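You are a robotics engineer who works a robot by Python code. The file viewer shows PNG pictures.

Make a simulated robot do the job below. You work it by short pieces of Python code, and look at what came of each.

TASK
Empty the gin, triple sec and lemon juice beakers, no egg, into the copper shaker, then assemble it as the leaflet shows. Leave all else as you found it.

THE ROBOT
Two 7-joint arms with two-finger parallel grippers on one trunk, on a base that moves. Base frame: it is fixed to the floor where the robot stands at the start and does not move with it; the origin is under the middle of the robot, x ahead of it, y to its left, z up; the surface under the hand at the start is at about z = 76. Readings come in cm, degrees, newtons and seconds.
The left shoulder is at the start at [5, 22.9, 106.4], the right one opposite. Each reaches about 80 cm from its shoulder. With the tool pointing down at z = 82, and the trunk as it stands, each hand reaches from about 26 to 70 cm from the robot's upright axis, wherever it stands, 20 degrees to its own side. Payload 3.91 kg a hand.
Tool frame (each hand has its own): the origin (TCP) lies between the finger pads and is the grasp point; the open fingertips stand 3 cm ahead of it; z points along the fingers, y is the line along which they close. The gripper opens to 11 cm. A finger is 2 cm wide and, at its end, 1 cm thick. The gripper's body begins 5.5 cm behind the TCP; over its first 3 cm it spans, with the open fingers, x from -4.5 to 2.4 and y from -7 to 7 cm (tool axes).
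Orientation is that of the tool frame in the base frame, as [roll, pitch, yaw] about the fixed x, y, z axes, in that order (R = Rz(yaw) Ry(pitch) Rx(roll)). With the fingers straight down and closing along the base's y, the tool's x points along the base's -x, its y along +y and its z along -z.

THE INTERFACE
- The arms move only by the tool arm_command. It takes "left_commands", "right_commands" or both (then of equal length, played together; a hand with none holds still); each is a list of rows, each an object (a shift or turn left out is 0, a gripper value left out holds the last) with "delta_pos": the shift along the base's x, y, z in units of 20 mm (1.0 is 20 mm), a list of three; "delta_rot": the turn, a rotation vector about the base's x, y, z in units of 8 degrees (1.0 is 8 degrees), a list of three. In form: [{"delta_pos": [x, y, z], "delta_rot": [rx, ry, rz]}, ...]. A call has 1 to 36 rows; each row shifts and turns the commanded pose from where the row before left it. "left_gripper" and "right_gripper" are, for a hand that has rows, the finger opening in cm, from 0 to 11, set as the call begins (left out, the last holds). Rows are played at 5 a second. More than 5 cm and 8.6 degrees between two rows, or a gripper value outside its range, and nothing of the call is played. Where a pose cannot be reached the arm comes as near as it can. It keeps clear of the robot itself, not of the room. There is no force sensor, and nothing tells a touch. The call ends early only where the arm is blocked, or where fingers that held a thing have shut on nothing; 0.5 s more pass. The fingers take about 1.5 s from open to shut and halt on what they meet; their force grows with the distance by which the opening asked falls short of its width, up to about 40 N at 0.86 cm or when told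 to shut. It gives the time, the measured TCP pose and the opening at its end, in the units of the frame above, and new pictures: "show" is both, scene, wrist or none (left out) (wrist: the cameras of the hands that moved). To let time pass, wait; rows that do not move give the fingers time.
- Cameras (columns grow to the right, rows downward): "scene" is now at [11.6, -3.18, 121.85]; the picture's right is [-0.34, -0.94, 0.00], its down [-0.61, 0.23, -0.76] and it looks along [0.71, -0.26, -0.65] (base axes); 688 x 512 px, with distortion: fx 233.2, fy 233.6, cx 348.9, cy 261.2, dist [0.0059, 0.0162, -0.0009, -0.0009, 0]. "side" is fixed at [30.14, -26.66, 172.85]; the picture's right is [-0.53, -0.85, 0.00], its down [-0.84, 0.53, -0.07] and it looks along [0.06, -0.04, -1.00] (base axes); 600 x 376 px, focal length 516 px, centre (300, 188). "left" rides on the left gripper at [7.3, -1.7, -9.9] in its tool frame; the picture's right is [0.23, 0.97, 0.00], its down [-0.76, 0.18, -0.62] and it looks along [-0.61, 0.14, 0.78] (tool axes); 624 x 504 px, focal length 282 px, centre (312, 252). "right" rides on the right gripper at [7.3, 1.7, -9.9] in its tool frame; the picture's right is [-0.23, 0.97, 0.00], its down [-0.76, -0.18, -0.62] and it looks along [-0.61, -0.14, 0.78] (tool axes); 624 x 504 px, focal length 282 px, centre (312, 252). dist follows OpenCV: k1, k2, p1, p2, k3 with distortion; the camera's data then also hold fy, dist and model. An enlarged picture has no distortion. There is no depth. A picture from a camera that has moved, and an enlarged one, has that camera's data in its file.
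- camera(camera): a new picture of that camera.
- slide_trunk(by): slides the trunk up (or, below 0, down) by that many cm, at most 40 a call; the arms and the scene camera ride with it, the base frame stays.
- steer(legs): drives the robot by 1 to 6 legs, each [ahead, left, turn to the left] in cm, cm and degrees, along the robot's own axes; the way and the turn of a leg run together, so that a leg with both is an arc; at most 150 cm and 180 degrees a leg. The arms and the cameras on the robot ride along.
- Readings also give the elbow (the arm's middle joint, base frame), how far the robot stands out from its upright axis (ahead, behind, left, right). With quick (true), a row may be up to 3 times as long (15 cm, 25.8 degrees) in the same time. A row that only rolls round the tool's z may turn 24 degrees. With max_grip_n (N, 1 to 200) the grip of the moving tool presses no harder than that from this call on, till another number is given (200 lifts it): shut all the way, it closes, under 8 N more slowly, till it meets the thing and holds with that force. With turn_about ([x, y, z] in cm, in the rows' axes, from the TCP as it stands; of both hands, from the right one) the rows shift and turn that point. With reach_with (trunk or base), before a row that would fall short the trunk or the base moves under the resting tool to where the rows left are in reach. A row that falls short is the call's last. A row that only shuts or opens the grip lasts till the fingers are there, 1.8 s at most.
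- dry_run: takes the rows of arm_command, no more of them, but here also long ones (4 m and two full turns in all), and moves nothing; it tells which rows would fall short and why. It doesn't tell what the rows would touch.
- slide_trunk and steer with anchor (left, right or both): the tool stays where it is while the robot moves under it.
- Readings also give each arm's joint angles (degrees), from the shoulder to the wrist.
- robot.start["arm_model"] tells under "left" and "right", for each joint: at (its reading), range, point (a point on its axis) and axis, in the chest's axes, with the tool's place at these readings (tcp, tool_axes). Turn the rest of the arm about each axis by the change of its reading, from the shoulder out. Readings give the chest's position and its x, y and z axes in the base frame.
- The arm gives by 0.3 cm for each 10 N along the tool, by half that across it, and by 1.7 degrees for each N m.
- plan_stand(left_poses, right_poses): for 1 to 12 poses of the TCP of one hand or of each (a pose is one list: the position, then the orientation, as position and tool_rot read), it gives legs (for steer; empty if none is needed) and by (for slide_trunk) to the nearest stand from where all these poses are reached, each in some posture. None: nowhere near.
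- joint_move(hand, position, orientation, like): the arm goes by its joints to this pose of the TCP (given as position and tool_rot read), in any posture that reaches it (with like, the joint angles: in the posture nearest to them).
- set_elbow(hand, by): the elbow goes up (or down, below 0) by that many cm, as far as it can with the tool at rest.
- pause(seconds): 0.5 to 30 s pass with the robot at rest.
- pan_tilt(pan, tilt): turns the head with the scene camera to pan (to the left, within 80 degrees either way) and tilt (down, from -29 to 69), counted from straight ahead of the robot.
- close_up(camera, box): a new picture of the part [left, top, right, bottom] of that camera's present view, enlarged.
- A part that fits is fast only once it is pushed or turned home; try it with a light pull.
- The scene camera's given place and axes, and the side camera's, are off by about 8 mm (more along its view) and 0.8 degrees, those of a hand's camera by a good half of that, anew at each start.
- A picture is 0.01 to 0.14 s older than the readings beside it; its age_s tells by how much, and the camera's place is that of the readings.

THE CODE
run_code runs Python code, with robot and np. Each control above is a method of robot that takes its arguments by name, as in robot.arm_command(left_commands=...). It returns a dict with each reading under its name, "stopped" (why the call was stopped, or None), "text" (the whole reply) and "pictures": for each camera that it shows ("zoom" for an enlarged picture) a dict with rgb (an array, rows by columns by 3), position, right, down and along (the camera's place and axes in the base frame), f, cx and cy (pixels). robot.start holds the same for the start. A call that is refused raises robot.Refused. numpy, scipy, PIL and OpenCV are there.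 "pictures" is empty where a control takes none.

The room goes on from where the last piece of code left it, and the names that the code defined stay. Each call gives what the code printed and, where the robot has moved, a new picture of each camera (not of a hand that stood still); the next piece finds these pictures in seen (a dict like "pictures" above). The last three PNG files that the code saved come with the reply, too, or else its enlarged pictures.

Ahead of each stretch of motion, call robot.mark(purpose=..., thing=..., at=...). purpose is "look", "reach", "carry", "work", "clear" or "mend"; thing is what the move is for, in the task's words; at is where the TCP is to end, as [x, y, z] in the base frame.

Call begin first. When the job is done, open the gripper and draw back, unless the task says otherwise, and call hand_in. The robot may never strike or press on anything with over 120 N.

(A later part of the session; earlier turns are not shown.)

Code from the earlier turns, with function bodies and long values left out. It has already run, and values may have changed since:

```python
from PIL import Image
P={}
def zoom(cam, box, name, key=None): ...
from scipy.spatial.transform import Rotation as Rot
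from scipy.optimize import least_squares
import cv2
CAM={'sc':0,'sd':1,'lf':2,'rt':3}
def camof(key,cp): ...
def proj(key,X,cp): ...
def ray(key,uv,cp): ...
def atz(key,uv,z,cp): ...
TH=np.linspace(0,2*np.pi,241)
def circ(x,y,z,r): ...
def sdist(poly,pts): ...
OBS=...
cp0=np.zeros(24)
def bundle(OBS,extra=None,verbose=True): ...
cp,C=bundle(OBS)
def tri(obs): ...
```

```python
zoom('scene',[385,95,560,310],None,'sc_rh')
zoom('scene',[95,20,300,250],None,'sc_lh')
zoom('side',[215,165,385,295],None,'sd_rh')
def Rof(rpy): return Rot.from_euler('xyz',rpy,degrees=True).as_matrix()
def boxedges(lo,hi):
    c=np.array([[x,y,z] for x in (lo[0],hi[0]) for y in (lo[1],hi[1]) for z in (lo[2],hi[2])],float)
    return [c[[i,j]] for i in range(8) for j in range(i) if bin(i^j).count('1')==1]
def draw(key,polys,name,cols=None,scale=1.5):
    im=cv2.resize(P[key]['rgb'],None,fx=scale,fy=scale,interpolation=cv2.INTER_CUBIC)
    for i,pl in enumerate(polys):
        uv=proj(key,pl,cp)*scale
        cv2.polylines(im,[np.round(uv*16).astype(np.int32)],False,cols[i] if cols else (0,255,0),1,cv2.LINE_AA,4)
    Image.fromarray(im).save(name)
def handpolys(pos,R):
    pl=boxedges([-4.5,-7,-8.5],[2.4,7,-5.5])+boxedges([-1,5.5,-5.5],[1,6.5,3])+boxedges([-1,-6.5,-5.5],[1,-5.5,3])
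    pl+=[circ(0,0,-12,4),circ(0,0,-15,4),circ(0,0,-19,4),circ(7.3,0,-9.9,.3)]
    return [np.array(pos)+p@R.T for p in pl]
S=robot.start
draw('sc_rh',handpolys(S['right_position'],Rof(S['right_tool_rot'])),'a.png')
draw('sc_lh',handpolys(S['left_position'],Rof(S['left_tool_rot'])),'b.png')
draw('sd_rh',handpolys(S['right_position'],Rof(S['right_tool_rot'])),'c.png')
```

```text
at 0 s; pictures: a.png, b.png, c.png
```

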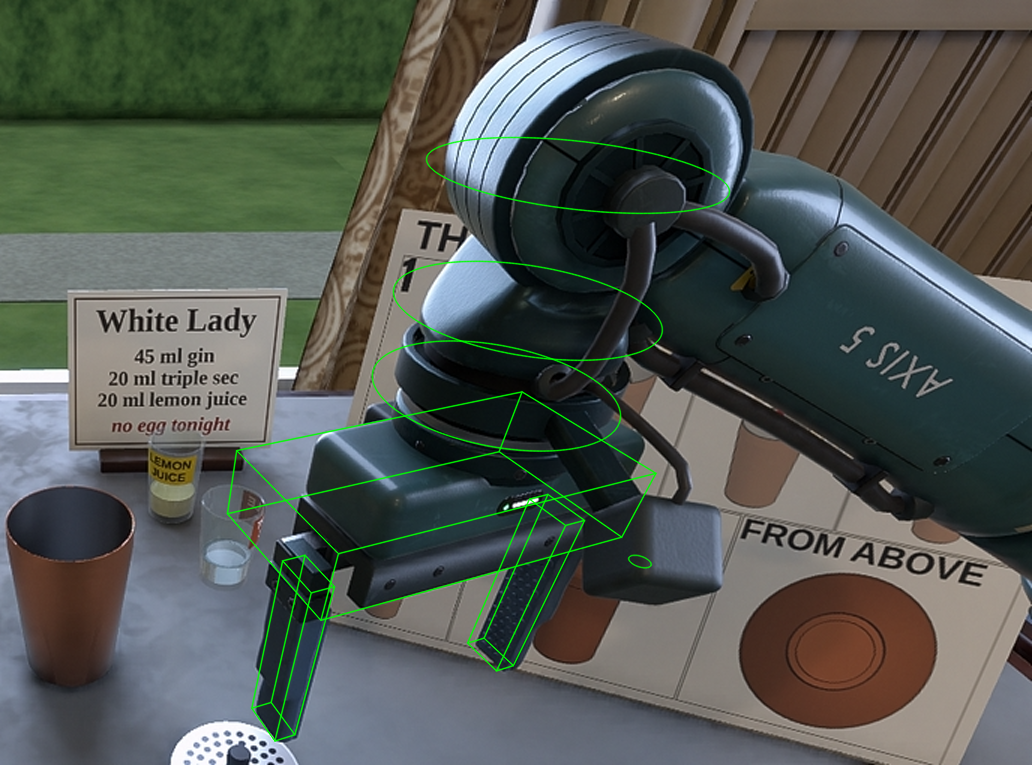

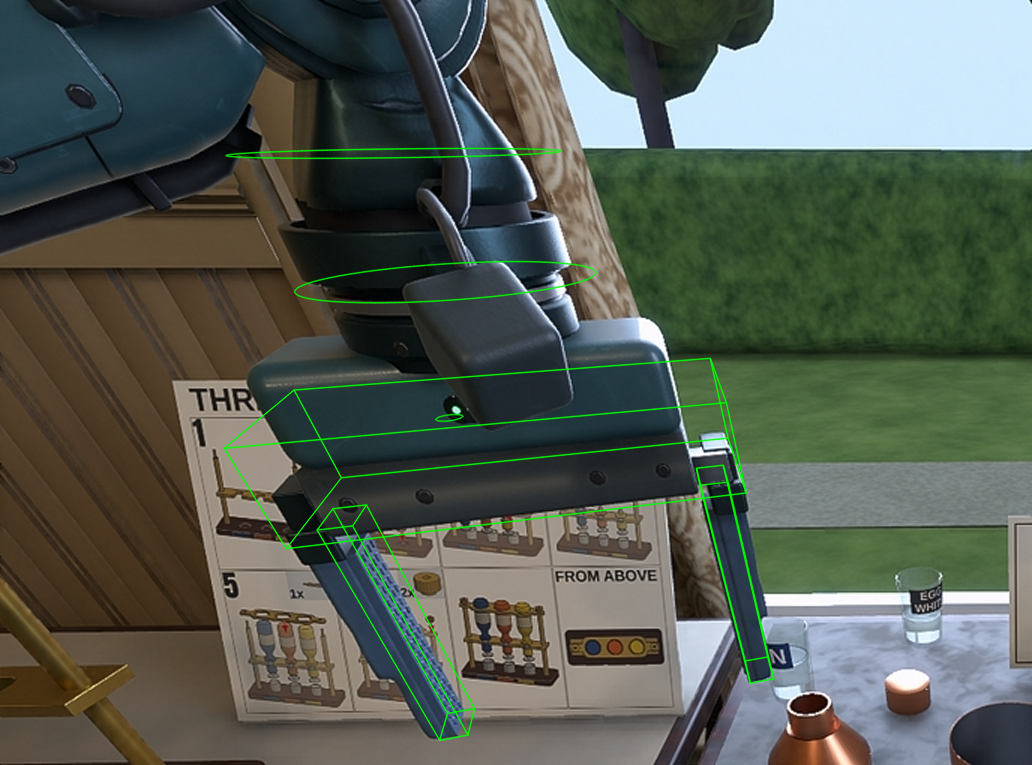

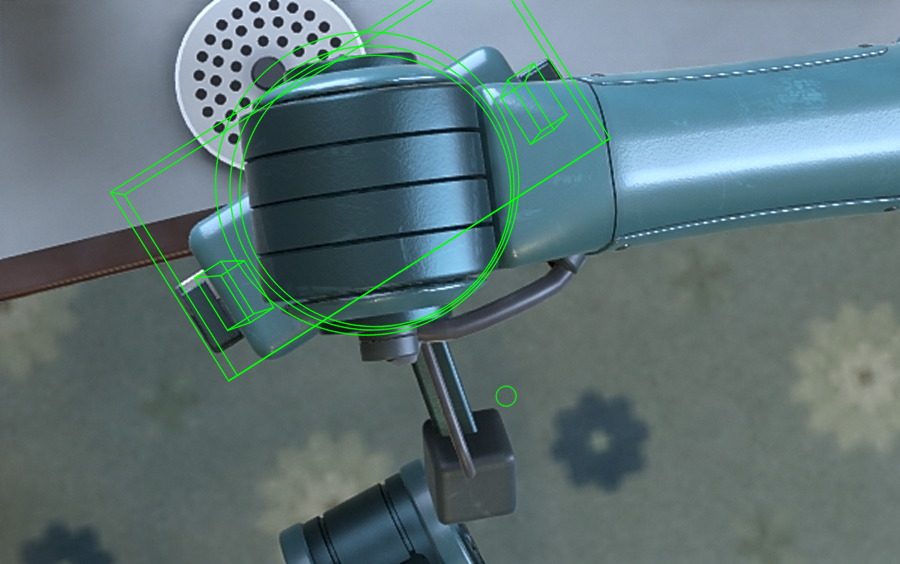

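```python
ZT=76.17
def uv_(p): a=np.radians(19);return np.array([p[0]*np.cos(a)-p[1]*np.sin(a),p[0]*np.sin(a)+p[1]*np.cos(a)]+list(p[2:]))
def xy_(p): a=np.radians(-19);return np.array([p[0]*np.cos(a)-p[1]*np.sin(a),p[0]*np.sin(a)+p[1]*np.cos(a)]+list(p[2:]))
def hit(key,uv,p0,n):
    t,d=ray(key,uv,cp);return t+d*((p0-t)@n)/(d@n)
t,d1=ray('sd0',(280,95),cp);_,d2=ray('sd0',(288,0),cp)
LA=atz('sd0',(280,95),ZT,cp);LB=atz('sd0',(499,135),ZT,cp)
LT=hit('sc_rh',(401/1.5,210/1.5),t,np.cross(d1,d2))
print('leaflet',LA,LB,LT,uv_(LA),uv_(LT), 'perp check',(LT-LA)@(LB-LA)/np.linalg.norm(LB-LA))
n=xy_([1,0,0]);p0=xy_([84.3,0,0])
for uv in [(68,291),(288,289),(69,449),(277,447)]: print('sign',uv_(hit('sc_rh',np.array(uv)/1.5,p0,n)).round(1))
for uv in [(163,352),(192,333),(262,290),(293,272)]: print('knee',atz('sd0',uv,47,cp).round(1))
for uv in [(293,430),(266,431),(502,419)]: print('leg foot',uv_(atz('sc0',uv,0,cp)).round(1))
for uv in [(300,344),(300,349)]: print('edge',uv_(hit('sc0',uv,xy_([39.5,0,0]),n)).round(1))
AM=S['arm_model']
def fk(h,q):
    m=AM[h];R=np.eye(3);t=np.zeros(3);ax=[];pt=[]
    for i in range(7):
        a=np.array(m['axis'][i]);a=a/np.linalg.norm(a);p=np.array(m['point'][i])
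        ax.append(R@a);pt.append(R@p+t)
        Ri=cv2.Rodrigues(a*np.radians(q[i]-m['at'][i]))[0]
        t=t+R@(p-Ri@p);R=R@Ri
    return R@np.array(m['tcp'])+t,R@np.array(m['tool_axes']).T,np.array(ax),np.array(pt)
for h in ('left','right'):
    p,R,ax,pt=fk(h,[0,0,0,2,0,0,0]);print(h,p.round(1),R.round(2),pt.round(1))
    p,R,ax,pt=fk(h,[0,0,0,90,0,0,0]);print(h,p.round(1),R.round(2))
```

```text
leaflet [ 52.56587602 -36.89609973  76.17      ] [ 23.7382062  -67.91835659  76.17      ] [ 63.78388805 -47.27847669 102.44331591] [ 61.71420732 -17.77217242  76.17      ] [ 75.70121738 -23.93667522 102.44331591] perp check -0.03080096570848775
sign [84.3 -0.2 93.5]
sign [ 84.3 -19.2  93.5]
sign [84.3 -0.2 77.9]
sign [ 84.3 -20.7  77.8]
knee [21.5 17.2 47. ]
knee [21.6  9.  47. ]
knee [ 21.2 -10.7  47. ]
knee [ 20.9 -19.3  47. ]
leg foot [42.9 24.1  0. ]
leg foot [42.8 35.6  0. ]
leg foot [ 44.3 -68.3   0. ]
edge [39.5 10.5 75.5]
edge [39.5 10.8 73.5]
left [  6.7  22.9 -80. ] [[-1.   -0.    0.03]
 [-0.    1.    0.  ]
 [-0.03  0.   -1.  ]] [[  5.   16.5   0. ]
 [  5.   22.9   0. ]
 [  5.   22.9  -9.3]
 [  7.   22.9 -31. ]
 [  5.3  22.9 -40.7]
 [  6.1  22.9 -61.1]
 [  6.2  22.9 -66.6]]
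left [ 56.   22.9 -33. ] [[-0. -0.  1.]
 [-0.  1.  0.]
 [-1. -0. -0.]]
right [  6.7 -22.9 -80. ] [[-1.    0.    0.03]
 [ 0.    1.    0.  ]
 [-0.03  0.   -1.  ]] [[  5.  -16.5   0. ]
 [  5.  -22.9   0. ]
 [  5.  -22.9  -9.3]
 [  7.  -22.9 -31. ]
 [  5.3 -22.9 -40.7]
 [  6.  -22.9 -61.1]
 [  6.2 -22.9 -66.5]]
right [ 56.  -22.9 -33. ] [[ 0.  0.  1.]
 [ 0.  1. -0.]
 [-1.  0.  0.]]
at 0 s; pictures: none, as the robot has not moved
```

```python
for h in ('left','right'):
    p,R,ax,pt=fk(h,[0]*7);print(h,ax.round(2).tolist(),p.round(2),pt[3].round(2),pt[5].round(2))
UP=np.array([0,0,1.])
def Rz(a): return Rot.from_euler('z',a,degrees=True).as_matrix()
def Rax(ax,a): ax=np.array(ax,float);return Rot.from_rotvec(ax/np.linalg.norm(ax)*np.radians(a)).as_matrix()
def dirv(a): return np.array([np.cos(np.radians(a)),np.sin(np.radians(a)),0])
def toolR(head,pitch,up=True):
    h=dirv(head);c,s=np.cos(np.radians(pitch)),np.sin(np.radians(pitch))
    z=c*h-s*UP;x=s*h+c*UP
    if not up:x=-x
    return np.array([x,np.cross(z,x),z]).T
def rpy(R): return Rot.from_matrix(R).as_euler('xyz',degrees=True)
def boxpts(lo,hi,s=1.0):
    g=[np.linspace(lo[i],hi[i],max(2,int(np.ceil((hi[i]-lo[i])/s))+1)) for i in range(3)]
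    X=np.array(np.meshgrid(*g)).reshape(3,-1).T
    return X[(np.isclose(X,lo)|np.isclose(X,hi)).any(1)]
def sph(c,r,n=80):
    i=np.arange(n)+.5;ph=np.arccos(1-2*i/n);th=np.pi*(1+5**.5)*i
    return np.array(c)+r*np.c_[np.cos(th)*np.sin(ph),np.sin(th)*np.sin(ph),np.cos(ph)]
from functools import lru_cache
@lru_cache(None)
def handpts(h,w):
    s=-1 if h=='left' else 1
    L=[boxpts([-2.4,-5.7,-10.2],[2.4,5.7,-5.5],1.2),boxpts([-4.5,-3,-10.5],[-2.4,3,-5.5],1.3),sph([8.3,1.9*s,-11.2],2.3,40),sph([0,0,-19],5.2)]
    for z in(-11,-13,-15):L.append(circ(0,0,z,3.7)[::15])
    for sg in(1,-1):
        L.append(boxpts([-1.05,w/2,0],[1.05,w/2+1.05,3],.8)*[1,sg,1]);L.append(boxpts([-1.2,w/2,-6.5],[1.2,w/2+1.5,0],.9)*[1,sg,1])
    return np.vstack(L)
def sd_cone(X,c,z0,z1,r0,r1):
    r=np.hypot(X[:,0]-c[0],X[:,1]-c[1]);z=X[:,2]
    rr=r0+(r1-r0)*np.clip((z-z0)/(z1-z0),0,1)
    a=(r-rr)*np.cos(np.arctan((r1-r0)/(z1-z0)));b=np.maximum(z-z1,z0-z)
    return np.hypot(np.maximum(a,0),np.maximum(b,0))+np.minimum(np.maximum(a,b),0)
def sd_box(X,o,A,lo,hi):
    q=(X-o)@A;d=np.maximum(np.array(lo)-q,q-np.array(hi))
    return np.linalg.norm(np.maximum(d,0),axis=1)+np.minimum(d.max(1),0)
POS={k:np.array(C[(k,'rim')][:2]) for k in('cup','top','cap','str','sau','lem','tri','gin')};POS['egg']=np.array([91.3,-21.7])
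e1=(LB-LA)/np.linalg.norm(LB-LA);e2=(LT-LA)/np.linalg.norm(LT-LA);LAX=np.array([e1,e2,np.cross(e1,e2)]).T
OB={'table':lambda X:np.where(X@xy_([1,0,0])>39,X[:,2]-ZT,np.hypot(np.maximum(X[:,2]-ZT,0),39-X@xy_([1,0,0]))),
'cup':lambda X:sd_cone(X,POS['cup'],ZT,88.6,3.2,4.3),
'top':lambda X:np.minimum(sd_cone(X,POS['top'],ZT+1.3,ZT+4.7,4.5,2.2),sd_cone(X,POS['top'],ZT,83.15,1.85,1.85)),
'cap':lambda X:sd_cone(X,POS['cap'],ZT,79,2.3,2.3),
'sau':lambda X:sd_cone(X,POS['sau'],ZT,81.3,3.5,2.3),
'str':lambda X:sd_cone(X,POS['str'],ZT,79,4.2,1),
'leaf':lambda X:sd_box(X,LA,LAX,[0,0,-.3],[42.4,30.4,.3]),
'sign':lambda X:np.minimum(sd_box(X,np.zeros(3),Rz(-19),[83.3,-21,76],[86,0,94]),sd_box(X,np.zeros(3),Rz(-19),[82.7,-17.5,76],[87,-3,78])),
'lleaf':lambda X:sd_box(X,np.zeros(3),Rz(-19),[79,32,76],[95,77,103]),
'lplate':lambda X:sd_box(X,np.zeros(3),Rz(-19),[53,30,76],[66,64,80]),
'lpost':lambda X:sd_box(X,np.zeros(3),Rz(-19),[55,60,76],[70,90,112]),
}
for k in('lem','tri','gin','egg'): OB[k]=(lambda X,k=k:sd_cone(X,POS[k],ZT,83.45,2.05,2.5))
def clear(X,skip=()):
    d={k:f(X).min() for k,f in OB.items() if k not in skip};k=min(d,key=d.get);return round(d[k],1),k
def grasp(b,head,pitch,hz=4.4,dep=1.2,up=True):
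    R=toolR(head,pitch,up);return np.r_[POS[b],ZT+hz]-dep*R[:,2],R
for b,h,heads in(('gin','left',range(-20,-81,-10)),('tri','right',range(-15,-51,-5)),('tri','left',range(-100,-141,-10)),('lem','left',range(-50,-111,-10)),('lem','right',range(-20,-71,-10))):
    print(b,h)
    for hd in heads:
        o=[]
        for pit in(15,25,35,45,55):
            p,R=grasp(b,hd,pit);o.append(clear(p+handpts(h,7)@R.T,(b,)))
        print('  ',hd,' '.join('%5.1f %-6s'%x for x in o))
```

```text
left [[0.0, -1.0, 0.0], [1.0, 0.0, 0.0], [-0.0, 0.0, 1.0], [0.0, -1.0, -0.0], [0.0, -0.0, 1.0], [0.0, -1.0, -0.0], [0.0, -0.0, 1.0]] [  5.01  22.9  -80.01] [  7.   22.9 -31. ] [  5.01  22.9  -61.01]
right [[0.0, -1.0, 0.0], [-1.0, 0.0, 0.0], [-0.0, 0.0, -1.0], [-0.0, -1.0, -0.0], [-0.0, -0.0, -1.0], [-0.0, -1.0, 0.0], [0.0, 0.0, -1.0]] [  4.99 -22.9  -80.  ] [  6.99 -22.9  -31.  ] [  4.99 -22.9  -61.  ]
gin left
   -20  -1.1 top      0.0 top      0.4 top      1.6 top      2.3 table 
   -30  -0.6 top     -0.2 top      1.2 top      2.4 table    2.3 table 
   -40   0.7 top      1.3 top      1.6 top      2.4 table    2.3 table 
   -50   0.6 lplate   1.2 lleaf    1.2 lleaf    1.3 lleaf    1.2 lleaf 
   -60  -0.2 lleaf   -0.1 lleaf   -0.1 lleaf   -0.1 lleaf    0.4 lleaf 
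   -70  -1.4 lleaf   -1.3 lleaf   -1.4 lleaf   -0.9 lleaf   -0.6 lleaf 
   -80  -2.6 lleaf   -2.4 lleaf   -1.8 lleaf   -1.9 lleaf   -2.1 lleaf 
tri right
   -15   0.7 leaf     0.8 leaf     0.9 leaf     1.0 leaf     1.1 leaf  
   -20   0.9 leaf     1.0 leaf     1.2 leaf     1.2 leaf     1.2 leaf  
   -25   1.2 leaf     1.2 leaf     1.3 leaf     1.3 leaf     1.4 leaf  
   -30   1.3 cup      1.3 cup      1.3 cup      1.3 cup      1.5 leaf  
   -35   0.5 cup      0.5 cup      0.5 cup      0.8 cup      1.4 cup   
   -40  -0.2 cup     -0.3 cup     -0.1 cup      0.4 cup      1.2 cup   
   -45  -0.7 cup     -0.7 cup     -0.3 cup      0.3 cup      1.4 cup   
   -50  -1.1 cup     -1.2 cup     -0.6 cup      0.3 cup      1.1 cup   
tri left
   -100  -0.8 cup     -0.9 cup     -0.3 cup      0.4 cup      1.3 cup   
   -110   0.1 cup      0.0 cup      0.1 cup      0.5 cup      1.3 cup   
   -120   0.7 lem      0.7 lem      0.8 lem      0.9 lem      1.4 lem   
   -130  -0.4 lem     -0.4 lem     -0.4 lem      0.2 lem      1.2 lem   
   -140  -1.5 lem     -1.5 lem     -1.0 lem      0.2 lem      1.0 lem   
lem left
   -50  -2.7 cup     -3.3 cup     -1.1 cup      0.2 tri      1.2 tri   
   -60  -3.2 cup     -2.5 cup     -0.7 cup      0.8 tri      1.4 tri   
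   -70  -0.7 cup     -0.8 cup      0.6 cup      2.0 tri      2.0 tri   
   -80   1.8 table    2.0 sign     2.0 sign     2.1 sign     2.1 sign  
   -90   1.6 top      1.9 sign     2.0 sign     2.0 sign     2.1 sign  
   -100   1.3 top      1.9 sign     1.9 sign     1.9 sign     1.7 sign  
   -110   1.2 sign     1.2 sign     1.2 sign     1.2 sign     1.2 sign  
lem right
   -20  -2.2 tri     -1.8 tri     -1.8 tri     -0.8 tri      0.0 tri   
   -30  -2.5 cup     -1.7 cup     -0.5 tri     -0.4 tri      0.0 tri   
   -40  -2.5 cup     -2.8 cup     -1.0 tri      0.2 tri      1.0 tri   
   -50  -2.7 cup     -3.3 cup     -1.1 cup      0.2 tri      1.2 tri   
   -60  -3.2 cup     -2.5 cup     -0.7 cup      0.8 tri      1.4 tri   
   -70  -0.7 cup     -0.8 cup      0.6 cup      2.0 tri      2.0 tri
at 0 s; pictures: none, as the robot has not moved
```

```python
OB['lleaf']=lambda X:sd_box(X,xy_([79,32,ZT]),Rz(-19)@Rax([0,1,0],25),[-.5,0,0],[.5,45,31])
SW=np.radians(np.arange(0,360,5))
def ikall(h,p,R,stand):
    # stand: x,y,heading,chest z ; returns q[nsw,2,7], elbow[nsw,3], wrist
    Rb=Rz(stand[2]);o=np.array([stand[0],stand[1],stand[3]]);s=1 if h=='left' else -1
    pc=Rb.T@(p-o);Rc=Rb.T@R;Sh=np.array([5,22.9*s,0]);W=pc-19*Rc[:,2];d=np.linalg.norm(W-Sh)
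    a,b=np.hypot(31,2),np.hypot(30,2)
    c=(d*d-a*a-b*b)/(2*a*b)
    if c>1: return None
    q4=np.arccos(c)+np.arctan(2/31)+np.arctan(2/30)
    R4=Rax([0,-1,0],np.degrees(q4));E0=np.array([2,0,-31.]);W0=E0+R4@np.array([-2,0,-30.])
    n=(W-Sh)/d;w0=W0/np.linalg.norm(W0);cr=np.cross(w0,n)
    R0=Rot.from_rotvec(cr/np.linalg.norm(cr)*np.arccos(w0@n))
    Rs=Rot.from_rotvec(SW[:,None]*n)*R0
    e=Rs.as_euler('YXZ',degrees=True)
    qa=np.c_[-e[:,0],s*e[:,1],s*e[:,2]]
    Rw=Rot.from_matrix(R4.T)*Rs.inv()*Rot.from_matrix(Rc@np.diag([-1,1,-1.]))
    e=Rw.as_euler('ZYZ',degrees=True)
    wr=lambda x:(x+180)%360-180
    q=np.zeros((len(SW),2,7));q[:,:,:3]=qa[:,None];q[:,:,3]=np.degrees(q4)
    q[:,0,4:]=np.c_[s*e[:,0],-e[:,1],s*e[:,2]];q[:,1,4:]=np.c_[wr(s*e[:,0]+180),e[:,1],wr(s*e[:,2]+180)]
    return q,(Rs.apply(E0)+Sh)@Rb.T+o,Rb@W+o
RNG=np.array(AM['left']['range'])
def marg(q): return np.minimum(q-RNG[:,0],RNG[:,1]-q).min(-1)
def best(h,p,R,stand):
    r=ikall(h,p,R,stand)
    if r is None:return 'far'
    q,E,W=r;m=marg(q);m[E[:,2]<86]=-99;o=[]
    for b in(0,1):
        i=m[:,b].argmax();o.append((int(m[i,b]),q[i,b].round().astype(int).tolist(),int(E[i,2])))
    return o
import warnings;warnings.filterwarnings('ignore')
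q,E,W=ikall('left',np.array(S['left_position']),Rof(S['left_tool_rot']),[0,.1,0,106.36]);i=np.linalg.norm(E-S['left_elbow'],axis=1).argmin();print(q[i].round())
st=[*xy_([19,-2]),-22,106.4]
G={'gin':('left',-35,40),'tri':('right',-28,38),'lem':('left',-82,32)}
for b,(h,hd,pit) in G.items():
    print(b,best(h,*grasp(b,hd,pit),st))
for nm,h,p in(('ball','left',[*POS['sau'],81]),('str','right',[*POS['str'],80.3]),('str up','right',[*POS['str'],92]),('str cup','right',[*POS['cup'],95]),('top','left',[*POS['top'],84]),('cap','left',[*POS['cap'],79.5]),('capcup','left',[*POS['cup'],100])):
    print(nm,best(h,np.array(p),toolR(-20,90,False),st))
BH=7.25;BR=2.5
def beakerpts():
    return np.vstack([circ(0,0,z,2.05+.45*z/BH)[::10] for z in np.linspace(0,BH,9)])
BP=beakerpts()
def pourpose(b,g,phi,alpha,tilt,lipd,liph):
    # phi: azimuth of the pouring lip on the standing beaker; alpha: world azimuth of pour; lip is lipd before cup centre, liph over rim
    Rb=Rax(np.cross(UP,dirv(alpha)),tilt)@Rz(alpha-phi)
    lip=np.r_[POS['cup'],88.6+liph]-lipd*dirv(alpha)
    pb=lip-Rb@(BR*dirv(phi)+BH*UP)
    return pb+Rb@(g[0]-np.r_[POS[b],ZT]),Rb@g[1],pb,Rb
for b,(h,hd,pit) in G.items():
    g=grasp(b,hd,pit);s=-1 if h=='left' else 1
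    for rel in(90,75,60,45):
        o=[]
        for tilt in(0,30,50,70,90,105,120):
            p,R,pb,Rb=pourpose(b,g,hd+s*rel,-19+s*70,tilt,np.interp(tilt,[0,50,120],[4,1.8,1.0]),np.interp(tilt,[0,50,90,120],[9,3.2,2.2,2.0]))
            o.append(clear(np.vstack([p+handpts(h,4.6)@R.T,pb+BP@Rb.T]),(b,)))
        print(b,rel,' '.join('%5.1f %-6s'%x for x in o))
```

```text
[[ 108.   15.  -82.   81.  105. -105.   69.]
 [ 108.   15.  -82.   81.  -75.  105. -111.]]
gin [(44, [82, 55, -103, 93, 43, -31, -125], 103), (27, [64, 55, -77, 93, -136, 39, 41], 98)]
tri [(25, [94, 22, -122, 119, 28, -83, -59], 107), (15, [101, 17, -129, 119, -148, 79, 128], 111)]
lem [(23, [92, 20, -122, 83, 65, -1, -149], 106), (48, [72, 26, -91, 83, -104, 21, -2], 97)]
ball [(0, [34, 51, -48, 144, 65, -111, 77], 90), (0, [34, 51, -48, 144, -115, 111, -103], 90)]
str [(12, [119, 12, -132, 132, 91, -46, 106], 120), (12, [119, 12, -132, 132, -89, 46, -74], 120)]
str up [(11, [152, 8, -134, 133, 139, -40, 72], 133), (11, [152, 8, -134, 133, -41, 40, -108], 133)]
str cup [(31, [110, 8, -97, 96, 109, -84, 84], 116), (31, [110, 8, -97, 96, -71, 84, -96], 116)]
top [(37, [99, 42, -109, 92, 97, -77, 50], 109), (37, [99, 42, -109, 92, -83, 77, -130], 109)]
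cap [(38, [89, 15, -106, 49, 100, -77, 35], 105), (26, [84, 16, -96, 49, -89, 81, -145], 103)]
capcup [(35, [127, 21, -108, 105, 122, -79, 77], 123), (35, [127, 21, -108, 105, -58, 79, -103], 123)]
gin 90   1.8 cup      0.9 cup      0.1 cup      0.5 cup     -0.1 cup     -0.4 cup     -0.5 cup   
gin 75   1.8 cup      0.9 cup     -0.1 cup      0.4 cup      1.0 cup      0.7 cup      0.6 cup   
gin 60   1.8 cup      1.0 cup     -0.1 cup      0.3 cup      0.8 cup      1.6 cup      1.6 cup   
gin 45   1.8 cup      1.4 cup      0.0 cup      0.4 cup      0.9 cup      1.7 cup      2.0 cup   
tri 90   1.8 cup      1.0 cup      0.1 cup      0.4 cup      0.0 cup     -0.2 cup     -0.3 cup   
tri 75   1.8 cup      0.9 cup     -0.1 cup      0.4 cup      1.0 cup      0.9 cup      0.7 cup   
tri 60   1.8 cup      1.0 cup     -0.1 cup      0.3 cup      0.8 cup      1.5 cup      1.8 cup   
tri 45   1.8 cup      1.4 cup      0.0 cup      0.4 cup      0.9 cup      1.7 cup      2.0 cup   
lem 90   1.8 cup      1.0 cup      0.0 cup      0.4 cup      0.4 cup      0.3 cup      0.2 cup   
lem 75   1.8 cup      1.0 cup     -0.0 cup      0.5 cup      0.9 cup      1.4 cup      1.2 cup   
lem 60   1.8 cup      1.0 cup     -0.0 cup      0.3 cup      0.8 cup      1.5 cup      2.0 cup   
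lem 45   1.8 cup      1.3 cup      0.1 cup      0.4 cup      0.9 cup      1.6 cup      2.0 cup
at 0 s; pictures: none, as the robot has not moved
```

```python
def m1(h,p,R,st):
    r=ikall(h,p,R,st)
    if r is None:return -50
    q,E,W=r;m=marg(q[:,1]);m[(E[:,2]<87)|(E[:,2]>st[3]+12)]=-99
    return int(m.max())
def lipsched(t): return np.interp(t,[0,25,50,90,120],[5,3.2,1.8,1.5,1.0]),np.interp(t,[0,25,50,70,90,120],[9,7.2,4.5,3.5,2.7,2.3])
for u,v,hd,cz in((13.5,0,-35,106.4),(13.5,0,-35,112),(15,0,-30,112),(13,3,-40,112),(17,0,-25,112)):
    st=[*xy_([u,v]),hd,cz];print(u,v,hd,cz)
    print('  grasp',{b:m1(h,*grasp(b,a,pit),st) for b,(h,a,pit) in G.items()})
    print('  ',{nm:m1(h,np.array(p),toolR(-20+(-90 if h=='left' else 90),90,False),st) for nm,h,p in(('ballL','left',[*POS['sau'],81]),('ballR','right',[*POS['sau'],81]),('str','right',[*POS['str'],80.3]),('str up','right',[*POS['str'],92]),('str cup','right',[*POS['cup'],95]),('top','left',[*POS['top'],84]),('cap','left',[*POS['cap'],79.5]),('capcup','left',[*POS['cup'],100]))})
    for b,(h,a,pit) in G.items():
        g=grasp(b,a,pit);s=-1 if h=='left' else 1;o={}
        for al in(40,60,80,100,120,140):
            o[al]=min(m1(h,*pourpose(b,g,a+s*60,-19+s*al,t,*lipsched(t))[:2],st) for t in(0,40,80,120))
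        print('  ',b,o)
```

```text
13.5 0 -35 106.4
  grasp {'gin': 28, 'tri': 18, 'lem': 60}
   {'ballL': 1, 'ballR': -7, 'str': 7, 'str up': 5, 'str cup': 15, 'top': 32, 'cap': 37, 'capcup': 0}
   gin {40: -13, 60: -6, 80: -8, 100: -10, 120: -9, 140: 3}
   tri {40: -50, 60: -19, 80: -8, 100: -3, 120: 10, 140: 12}
   lem {40: -8, 60: -8, 80: -10, 100: -11, 120: -8, 140: 1}
13.5 0 -35 112
  grasp {'gin': 22, 'tri': 13, 'lem': 57}
   {'ballL': 5, 'ballR': -6, 'str': 12, 'str up': 4, 'str cup': 15, 'top': 33, 'cap': 37, 'capcup': 0}
   gin {40: -14, 60: -6, 80: -6, 100: 0, 120: 0, 140: 5}
   tri {40: -50, 60: -20, 80: -6, 100: 5, 120: 18, 140: 10}
   lem {40: -9, 60: -6, 80: -8, 100: 0, 120: 2, 140: 0}
15 0 -30 112
  grasp {'gin': 22, 'tri': 12, 'lem': 51}
   {'ballL': 6, 'ballR': -1, 'str': 8, 'str up': 0, 'str cup': 14, 'top': 32, 'cap': 33, 'capcup': 0}
   gin {40: -15, 60: -8, 80: -5, 100: -1, 120: 0, 140: 7}
   tri {40: -50, 60: -16, 80: -3, 100: 3, 120: 15, 140: 9}
   lem {40: -8, 60: -4, 80: -7, 100: 0, 120: 3, 140: 1}
13 3 -40 112
  grasp {'gin': 18, 'tri': 12, 'lem': 57}
   {'ballL': 4, 'ballR': -6, 'str': 17, 'str up': 11, 'str cup': 13, 'top': 29, 'cap': 41, 'capcup': -2}
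   gin {40: -15, 60: -7, 80: -7, 100: 0, 120: 0, 140: 6}
   tri {40: -50, 60: -19, 80: -5, 100: 7, 120: 17, 140: 7}
   lem {40: -10, 60: -4, 80: -8, 100: -2, 120: 1, 140: 3}
17 0 -25 112
  grasp {'gin': 20, 'tri': 9, 'lem': 45}
   {'ballL': 6, 'ballR': 1, 'str': 5, 'str up': -4, 'str cup': 6, 'top': 31, 'cap': 33, 'capcup': -1}
   gin {40: -15, 60: -9, 80: -6, 100: -5, 120: -2, 140: 8}
   tri {40: -23, 60: -12, 80: -6, 100: -6, 120: 8, 140: 9}
   lem {40: -10, 60: -6, 80: -6, 100: 0, 120: 2, 140: 2}
at 0 s; pictures: none, as the robot has not moved
```

```python
RIMZ=88.6
def rollpose(g,b,h,head,pitch,roll,sched=lipsched):
    s=1 if h=='left' else -1
    R=toolR(head,pitch)@Rz(s*roll);Rb=R@g[1].T;a=Rb[:,2]
    tilt=np.degrees(np.arccos(np.clip(a[2],-1,1)))
    d=np.r_[a[:2],0]
    d=d/np.linalg.norm(d) if tilt>2 else dirv(head-s*90)
    t=np.radians(tilt);low=np.cos(t)*d-np.sin(t)*UP
    ld,lh=sched(tilt)
    lip=np.r_[POS['cup'],RIMZ+lh]-ld*d
    pb=lip-BR*low-BH*a
    return pb+Rb@(g[0]-np.r_[POS[b],ZT]),R,pb,Rb,tilt
def pourpath(g,b,h,head,p0,p1,tmax=120,step=15,sched=lipsched):
    o=[]
    for roll in np.arange(0,181,step):
        o.append(rollpose(g,b,h,head,np.interp(roll,[30,130],[p0,p1]),roll,sched))
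        if o[-1][4]>=tmax:break
    return o
G={'gin':('left',-43,27),'tri':('right',-28,22),'lem':('left',-83,22)}
for u,v,hd,cz in((13.5,0,-35,106.4),(13.5,0,-35,112),(17,0,-25,110),(12,0,-22,106.4)):
    st=[*xy_([u,v]),hd,cz];print(u,v,hd,cz)
    print('  grasp',{b:(m1(h,*grasp(b,a,pit),st),clear(grasp(b,a,pit)[0]+handpts(h,7)@grasp(b,a,pit)[1].T,(b,))) for b,(h,a,pit) in G.items()})
    for b,(h,a,pit) in G.items():
        if b=='lem':continue
        g=grasp(b,a,pit);s=-1 if h=='left' else 1;o={}
        for al in(0,20,40,60,80,100):
            pp=pourpath(g,b,h,-19+s*al,pit,20)
            o[al]=(min(m1(h,x[0],x[1],st) for x in pp),float(min(clear(np.vstack([x[0]+handpts(h,4.6)@x[1].T,x[2]+BP@x[3].T]),(b,)) for x in pp)[0]))
        print('  ',b,o)
for x in pp: print(round(x[4]),clear(x[0]+handpts(h,4.6)@x[1].T),clear(x[2]+BP@x[3].T))
```

```text
13.5 0 -35 106.4
  grasp {'gin': (32, (np.float64(1.8), 'top')), 'tri': (5, (np.float64(1.3), 'leaf')), 'lem': (61, (np.float64(2.0), 'sign'))}
   gin {0: (-5, 1.0), 20: (-4, 1.0), 40: (0, 1.0), 60: (7, 1.0), 80: (14, 1.0), 100: (20, 1.0)}
   tri {0: (12, 1.0), 20: (-2, 1.0), 40: (11, 1.0), 60: (35, 1.0), 80: (24, 1.0), 100: (18, 1.0)}
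13.5 0 -35 112
  grasp {'gin': (33, (np.float64(1.8), 'top')), 'tri': (9, (np.float64(1.3), 'leaf')), 'lem': (58, (np.float64(2.0), 'sign'))}
   gin {0: (-2, 1.0), 20: (-11, 1.0), 40: (-1, 1.0), 60: (10, 1.0), 80: (21, 1.0), 100: (18, 1.0)}
   tri {0: (7, 1.0), 20: (-12, 1.0), 40: (7, 1.0), 60: (37, 1.0), 80: (26, 1.0), 100: (14, 1.0)}
17 0 -25 110
  grasp {'gin': (29, (np.float64(1.8), 'top')), 'tri': (7, (np.float64(1.3), 'leaf')), 'lem': (47, (np.float64(2.0), 'sign'))}
   gin {0: (-1, 1.0), 20: (-6, 1.0), 40: (-5, 1.0), 60: (10, 1.0), 80: (21, 1.0), 100: (21, 1.0)}
   tri {0: (7, 1.0), 20: (-9, 1.0), 40: (-1, 1.0), 60: (20, 1.0), 80: (30, 1.0), 100: (24, 1.0)}
12 0 -22 106.4
  grasp {'gin': (39, (np.float64(1.8), 'top')), 'tri': (3, (np.float64(1.3), 'leaf')), 'lem': (38, (np.float64(2.0), 'sign'))}
   gin {0: (7, 1.0), 20: (-1, 1.0), 40: (6, 1.0), 60: (21, 1.0), 80: (24, 1.0), 100: (19, 1.0)}
   tri {0: (11, 1.0), 20: (-3, 1.0), 40: (7, 1.0), 60: (26, 1.0), 80: (25, 1.0), 100: (20, 1.0)}
0 (np.float64(3.5), 'leaf') (np.float64(2.1), 'cup')
14 (np.float64(3.4), 'cup') (np.float64(2.2), 'cup')
28 (np.float64(2.5), 'cup') (np.float64(2.5), 'cup')
42 (np.float64(1.4), 'cup') (np.float64(2.4), 'cup')
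55 (np.float64(1.0), 'cup') (np.float64(2.3), 'cup')
69 (np.float64(1.3), 'cup') (np.float64(2.6), 'cup')
82 (np.float64(1.3), 'cup') (np.float64(2.8), 'cup')
95 (np.float64(1.5), 'cup') (np.float64(2.6), 'cup')
108 (np.float64(1.9), 'cup') (np.float64(2.5), 'cup')
119 (np.float64(2.3), 'cup') (np.float64(2.3), 'cup')
129 (np.float64(3.0), 'cup') (np.float64(2.3), 'cup')
at 0 s; pictures: none, as the robot has not moved
```

```python
gg=grasp('gin',-43,28)
robot.mark(purpose='reach',thing='gin beaker',at=[float(x) for x in gg[0]])
r=robot.steer(legs=[[14.2,-0.7,-33.2]])
print(r['text'])
r=robot.pan_tilt(pan=12,tilt=42)
print(r['text'])
ST=r
```

```text
time_s: 2.3
left_position: [52.91, -27.86, 104.88]
left_tool_rot: [-180.0, 0.0, 146.4]
left_grip_width: 10.99
left_joint angles: [106.6, 14.8, -80.5, 81.3, -75.7, 105.6, -110.2]
left_elbow: [57.69, 0.52, 115.7]
right_position: [25.9, -44.52, 95.27]
right_tool_rot: [180.0, -0.1, 146.4]
right_grip_width: 10.98
right_joint angles: [65.3, 62.9, -43.8, 131.4, -82.3, 115.2, -114.3]
right_elbow: [2.0, -57.08, 101.33]
trunk travel left (down, up): [-28.4, 21.9]
robot x, y, heading: [13.35, -4.92, -33.6]
stands out: [50.4, 29.5, 35.3, 56.9]
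chest position: [13.16, -4.72, 106.49]
chest axes: [[0.8333, -0.5528, -0.0001], [0.5528, 0.8333, 0.0001], [0.0, -0.0002, 1.0]]
head pan, tilt: [-20.1, 40.8]
time_s: 3.6
left_position: [52.93, -27.88, 104.88]
left_tool_rot: [-180.0, 0.0, 146.4]
left_grip_width: 10.99
left_joint angles: [106.6, 14.8, -80.5, 81.3, -75.7, 105.6, -110.2]
left_elbow: [57.69, 0.52, 115.7]
right_position: [25.91, -44.53, 95.28]
right_tool_rot: [180.0, -0.1, 146.4]
right_grip_width: 10.98
right_joint angles: [65.4, 62.9, -43.8, 131.4, -82.3, 115.2, -114.3]
right_elbow: [2.0, -57.08, 101.33]
trunk travel left (down, up): [-28.4, 21.9]
robot x, y, heading: [13.37, -4.93, -33.6]
stands out: [50.4, 29.5, 35.3, 56.9]
chest position: [13.19, -4.72, 106.49]
chest axes: [[0.8331, -0.5531, 0.0], [0.5531, 0.8331, 0.0], [0.0, 0.0, 1.0]]
head pan, tilt: [11.9, 42.0]
at 4 s; pictures: scene, right, left, side
```

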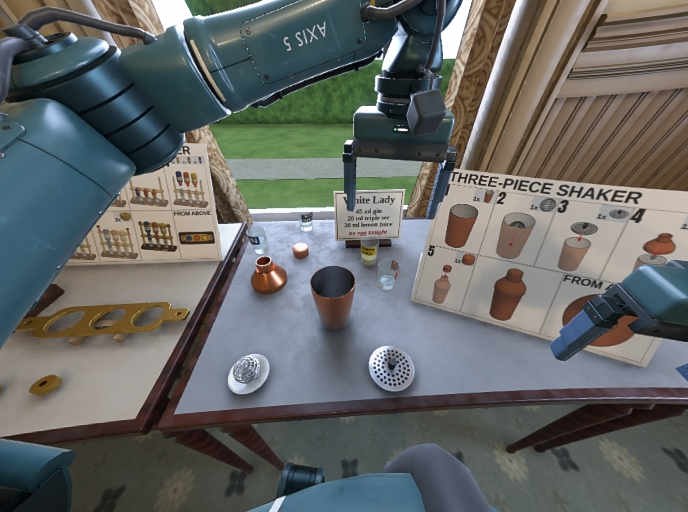

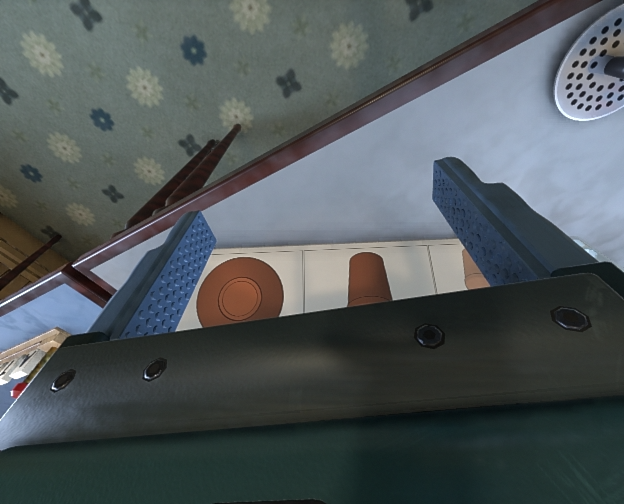

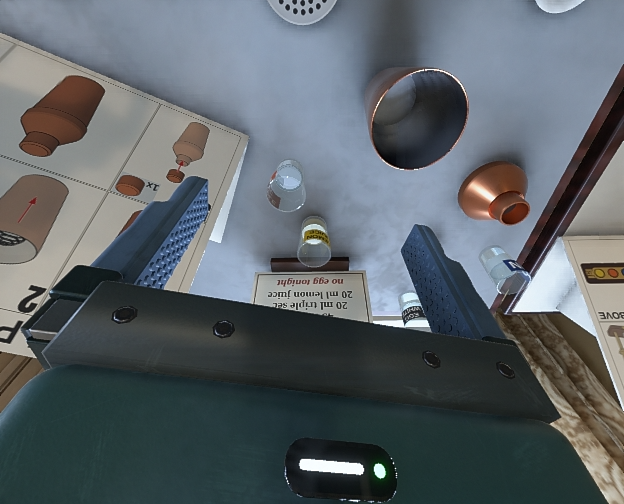

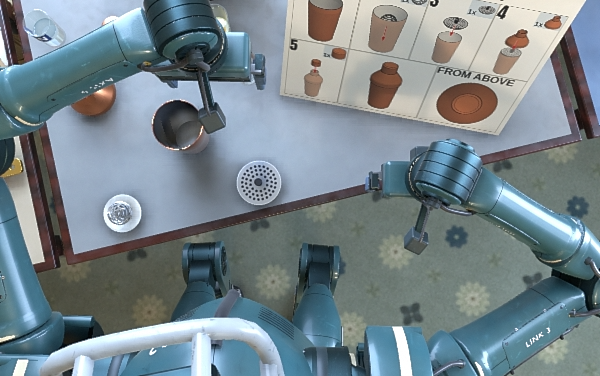

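```python
P['sc1']=seen['scene'];P['lf1']=seen['left'];P['rt1']=seen['right']
zoom('scene',[410,160,688,370],'a.png')
zoom('scene',[238,208,328,298],'b.png','sc1_top')
zoom('scene',[300,230,420,335],'c.png','sc1_cup')
```

```text
at 4 s; pictures: a.png, b.png, c.png
```

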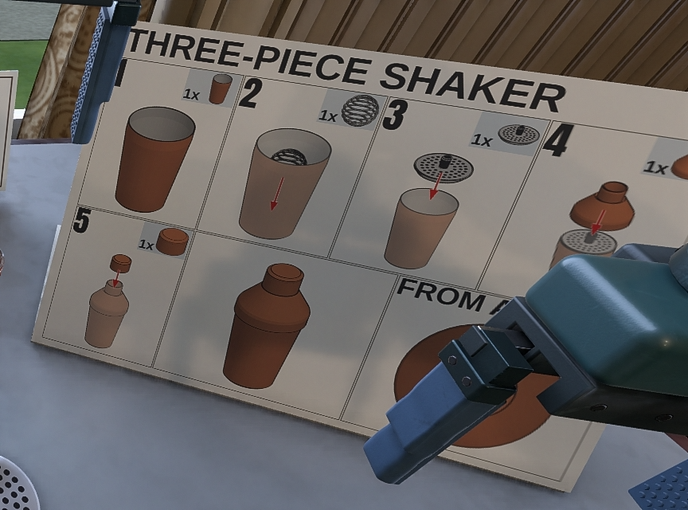

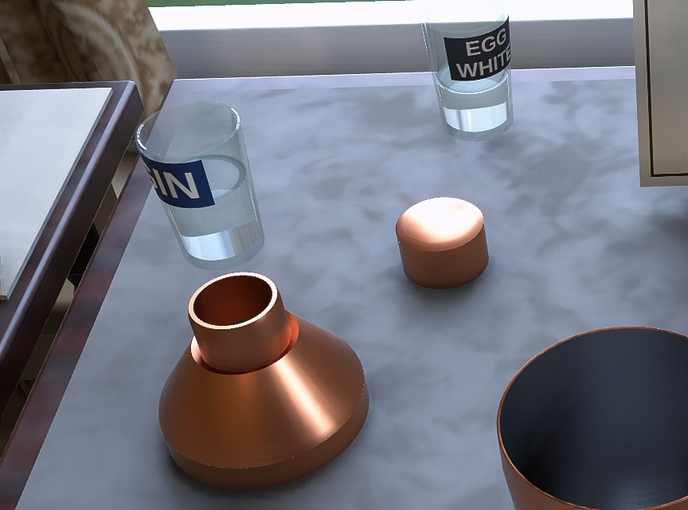

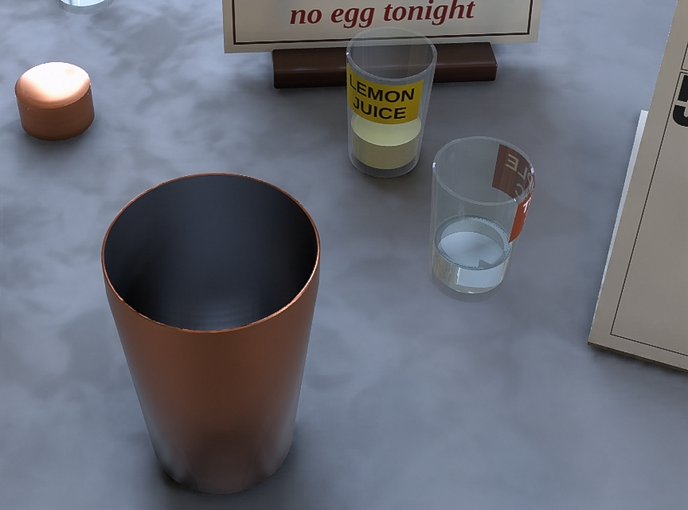

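```python
zoom('left',[345,58,485,175],'a.png','lf1_cup')
zoom('left',[430,155,570,300],'b.png','lf1_top')
zoom('left',[230,150,380,275],'c.png','lf1_bk')
zoom('right',[500,0,624,130],None,'rt1_str')
zoom('side',[209,152,309,215],None,'sd_str')
zoom('scene',[357,342,427,394],None,'sc1_str')
zoom('scene',[215,348,285,400],None,'sc1_ball')
zoom('left',[250,0,350,60],None,'lf1_str')
```

```text
at 4 s; pictures: a.png, b.png, c.png
```

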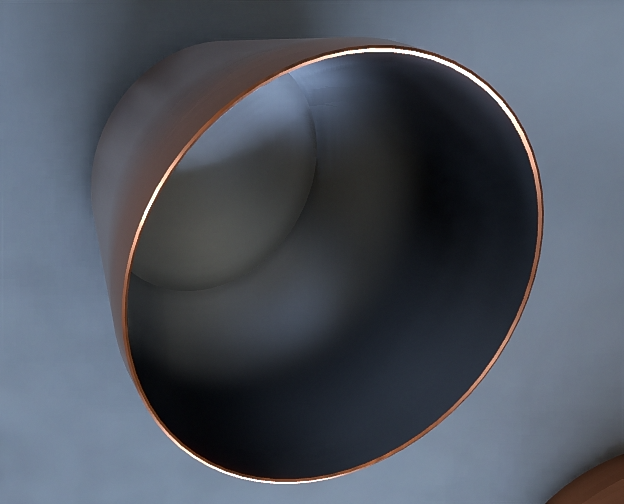

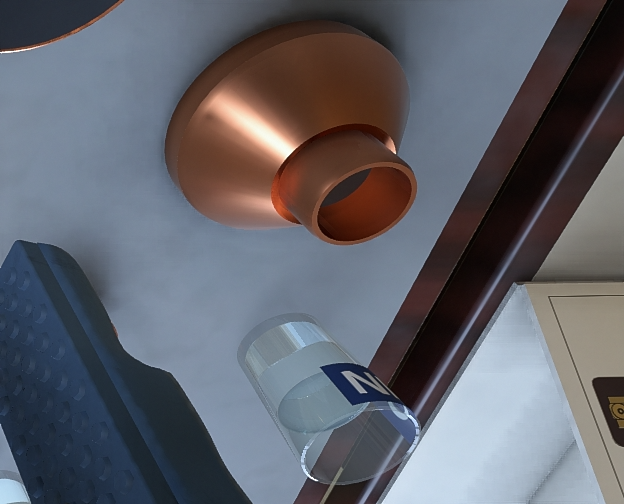

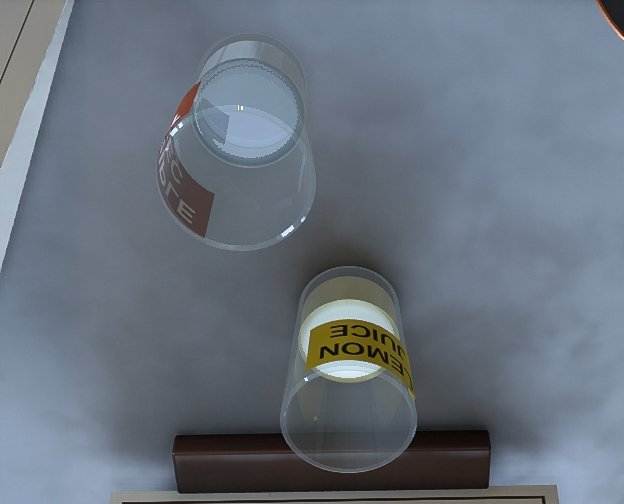

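```python
def add(o,k,im,pts): OBS.setdefault((o,k),{})[im]=pts
add('cup','rim','sc1_cup',[(102,255),(211,173),(321,245),(205,333)])
add('cup','base','sc1_cup',[(222,494)])
add('cup','rim','lf1_cup',[(123,320),(385,46),(544,210),(283,484)])
add('cup','base','lf1_cup',[(91,185),(137,80)])
add('top','rim','sc1_top',[(188,307),(243,272),(280,294),(226,329)])
add('top','base','sc1_top',[(245,488),(369,398)])
add('top','rim','lf1_top',[(312,218),(380,162),(418,188),(345,246)])
add('top','base','lf1_top',[(165,150),(320,19),(212,63)])
add('cap','rim','sc1_top',[(396,229),(485,221),(436,252)])
add('cap','base','sc1_top',[(442,289),(489,259)])
add('gin','rim','sc1_top',[(135,140),(205,101),(242,121),(175,163)])
add('gin','base','sc1_top',[(218,269),(265,242)])
add('gin','rim','lf1_top',[(301,460),(421,428),(343,485)])
add('gin','base','lf1_top',[(237,355),(292,313)])
add('tri','rim','sc1_cup',[(433,165),(478,136),(535,171),(488,203)])
add('tri','base','sc1_cup',[(472,302)])
add('tri','rim','lf1_bk',[(156,172),(242,251),(317,182)])
add('tri','base','lf1_bk',[(250,32)])
add('lem','rim','sc1_cup',[(346,52),(437,55),(392,27)])
add('lem','base','sc1_cup',[(385,178)])
add('lem','rim','lf1_bk',[(280,420),(349,473),(418,417)])
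add('lem','base','lf1_bk',[(349,266)])
cp,C=bundle(OBS)
draw('sd_str',[circ(*C[('str','rim')]),circ(*C[('str','knob')])],'a.png',scale=1)
draw('sc1_str',[circ(*C[('str','rim')]),circ(*C[('str','knob')])],'b.png',scale=1)
draw('rt1_str',[circ(*C[('str','rim')]),circ(*C[('str','knob')])],'c.png',scale=1)
```

```text
('cup', 'rim') sc_cup [0.1 0.8 1.  0.1]
('cup', 'rim') sd_cup [ 0.1  0.2  0.3 -0.2]
('cup', 'rim') lf_cup [-0.7 -0.4  0.   0.3]
('cup', 'rim') sc1_cup [-0.6 -0.7  0.4  0.9]
('cup', 'rim') lf1_cup [-1.3  0.   0.7 -0.3]
('cup', 'base') sc_cup [-1.9]
('cup', 'base') sd_cup [-0.   0.4]
('cup', 'base') lf_cup [-0.  -0.7 -0.7]
('cup', 'base') sc1_cup [-0.2]
('cup', 'base') lf1_cup [0.9 1. ]
('top', 'rim') sc_top [0.8 0.8 0.3 0.3]
('top', 'rim') sd_top [-0.7  0.5 -0.  -0.1]
('top', 'rim') lf_top [-1.1 -0.4  0.   0.2]
('top', 'rim') sc1_top [ 0.4 -0.4  1.8 -0. ]
('top', 'rim') lf1_top [-0.  -0.6 -1.1  0.1]
('top', 'sk') sc_top [0.5 0.3]
('top', 'sk') lf_top [-0.6 -0.2 -0.2]
('top', 'sk') sd_top [0.8]
('top', 'base') sc_top [ 0.5 -1. ]
('top', 'base') lf_top [ 0.9 -1.4]
('top', 'base') sd_top [ 0.7 -0.2]
('top', 'base') sc1_top [-0.  -0.9]
('top', 'base') lf1_top [0.6 0.8 0.6]
('cap', 'rim') sc_top [-0.   0.1  0. ]
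('cap', 'rim') sd_top [-0.5  1.1 -0.8 -0.5]
('cap', 'rim') sc1_top [-0.5  0.8  0.4]
('cap', 'base') sc_top [ 0.6 -0.5 -0. ]
('cap', 'base') sd_top [-0.2  0.3]
('cap', 'base') lf_top [0.1]
('cap', 'base') sc1_top [ 0.9 -0.6]
('str', 'rim') sc_str [ 0.4  0.2 -0.1  0.1]
('str', 'rim') rt_str [-0.6  0.2 -0.4  0.3]
('str', 'rim') sd_ballstr [ 0.3 -0.1]
('str', 'knob') sc_str [0.  0.5 0.4 0.2]
('str', 'knob') rt_str [ 0.3  0.1 -0.6 -0.9]
('sau', 'rim') sc_ball [ 0.6  1.  -0.3  0.7]
('sau', 'rim') lf_ball [-0.1 -0.5 -0.9 -0.7]
('sau', 'rim') sd_ball [-0.3 -0.1 -0.2 -0.3]
('sau', 'rim') rt_ball [-2.   1.4  2.6]
('lem', 'rim') sc_bk [-1.  -0.3]
('lem', 'rim') sd_bk [ 0.6  0.7 -0.8  1.2]
('lem', 'rim') lf_bk [ 2.8 -0.6]
('lem', 'rim') sc1_cup [-0.2 -1.2  0.6]
('lem', 'rim') lf1_bk [-0.7  1.6 -0.7]
('lem', 'base') sc_bk [0.3]
('lem', 'base') sd_bk [0.8 0.7]
('lem', 'base') lf_bk [-1.3 -0.1]
('lem', 'base') sc1_cup [0.2]
('lem', 'base') lf1_bk [-0.3]
('tri', 'rim') sc_bk [ 1.   0.  -1.1 -0.8]
('tri', 'rim') sd_bk [-0.1  0.7  0.4  0.8]
('tri', 'rim') lf_bk [1.2]
('tri', 'rim') sc1_cup [-0.4 -0.3 -1.1 -2.5]
('tri', 'rim') lf1_bk [ 0.2  0.2 -0.5]
('tri', 'base') sc_bk [ 1.1 -2. ]
('tri', 'base') sd_bk [-0.1]
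('tri', 'base') lf_bk [1.7]
('tri', 'base') sc1_cup [-0.1]
('tri', 'base') lf1_bk [-0.6]
('gin', 'rim') sd_gin [-0.5 -0.9 -0.9 -1.1]
('gin', 'rim') sc_gin [ 1.4 -1.1]
('gin', 'rim') sc1_top [0.6 1.4 1.3 3.2]
('gin', 'rim') lf1_top [-1.1  0.6  1.2]
('gin', 'base') sd_gin [0.3 0.8]
('gin', 'base') sc_gin [-1.6]
('gin', 'base') lf_top [0.2]
('gin', 'base') sc1_top [-1.1 -0.1]
('gin', 'base') lf1_top [-0. -0.]
('cup', 'rim') [ 54.55 -18.71  88.66   4.21]
('cup', 'base') [ 54.55 -18.71  76.32   3.17]
('top', 'rim') [71.91 -7.06 83.21  1.83]
('top', 'sk') [71.91 -7.06 77.62  4.47]
('top', 'base') [71.91 -7.06 76.32  4.5 ]
('cap', 'rim') [ 79.53 -17.13  78.71   2.22]
('cap', 'base') [ 79.53 -17.13  76.32   2.24]
('str', 'rim') [ 40.36 -24.7   77.09   4.17]
('str', 'knob') [ 40.36 -24.7   79.07   0.6 ]
('sau', 'rim') [49.13 -0.37 77.35  3.51]
('lem', 'rim') [ 68.95 -33.89  83.57   2.5 ]
('lem', 'base') [ 68.95 -33.89  76.32   2.01]
('tri', 'rim') [ 58.92 -33.86  83.7    2.47]
('tri', 'base') [ 58.92 -33.86  76.32   1.97]
('gin', 'rim') [85.11 -6.66 83.54  2.46]
('gin', 'base') [85.11 -6.66 76.32  2.08]
[[-0.34 -0.08  1.82  0.24  0.65  0.28]
 [ 0.28  0.13 -0.39  0.07  0.15  0.19]
 [ 0.05 -0.2  -0.84  0.42 -0.41 -0.35]
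 [-0.    0.21  0.76 -0.13 -0.59 -0.34]] 76.3215302780544
at 4 s; pictures: a.png, b.png, c.png
```

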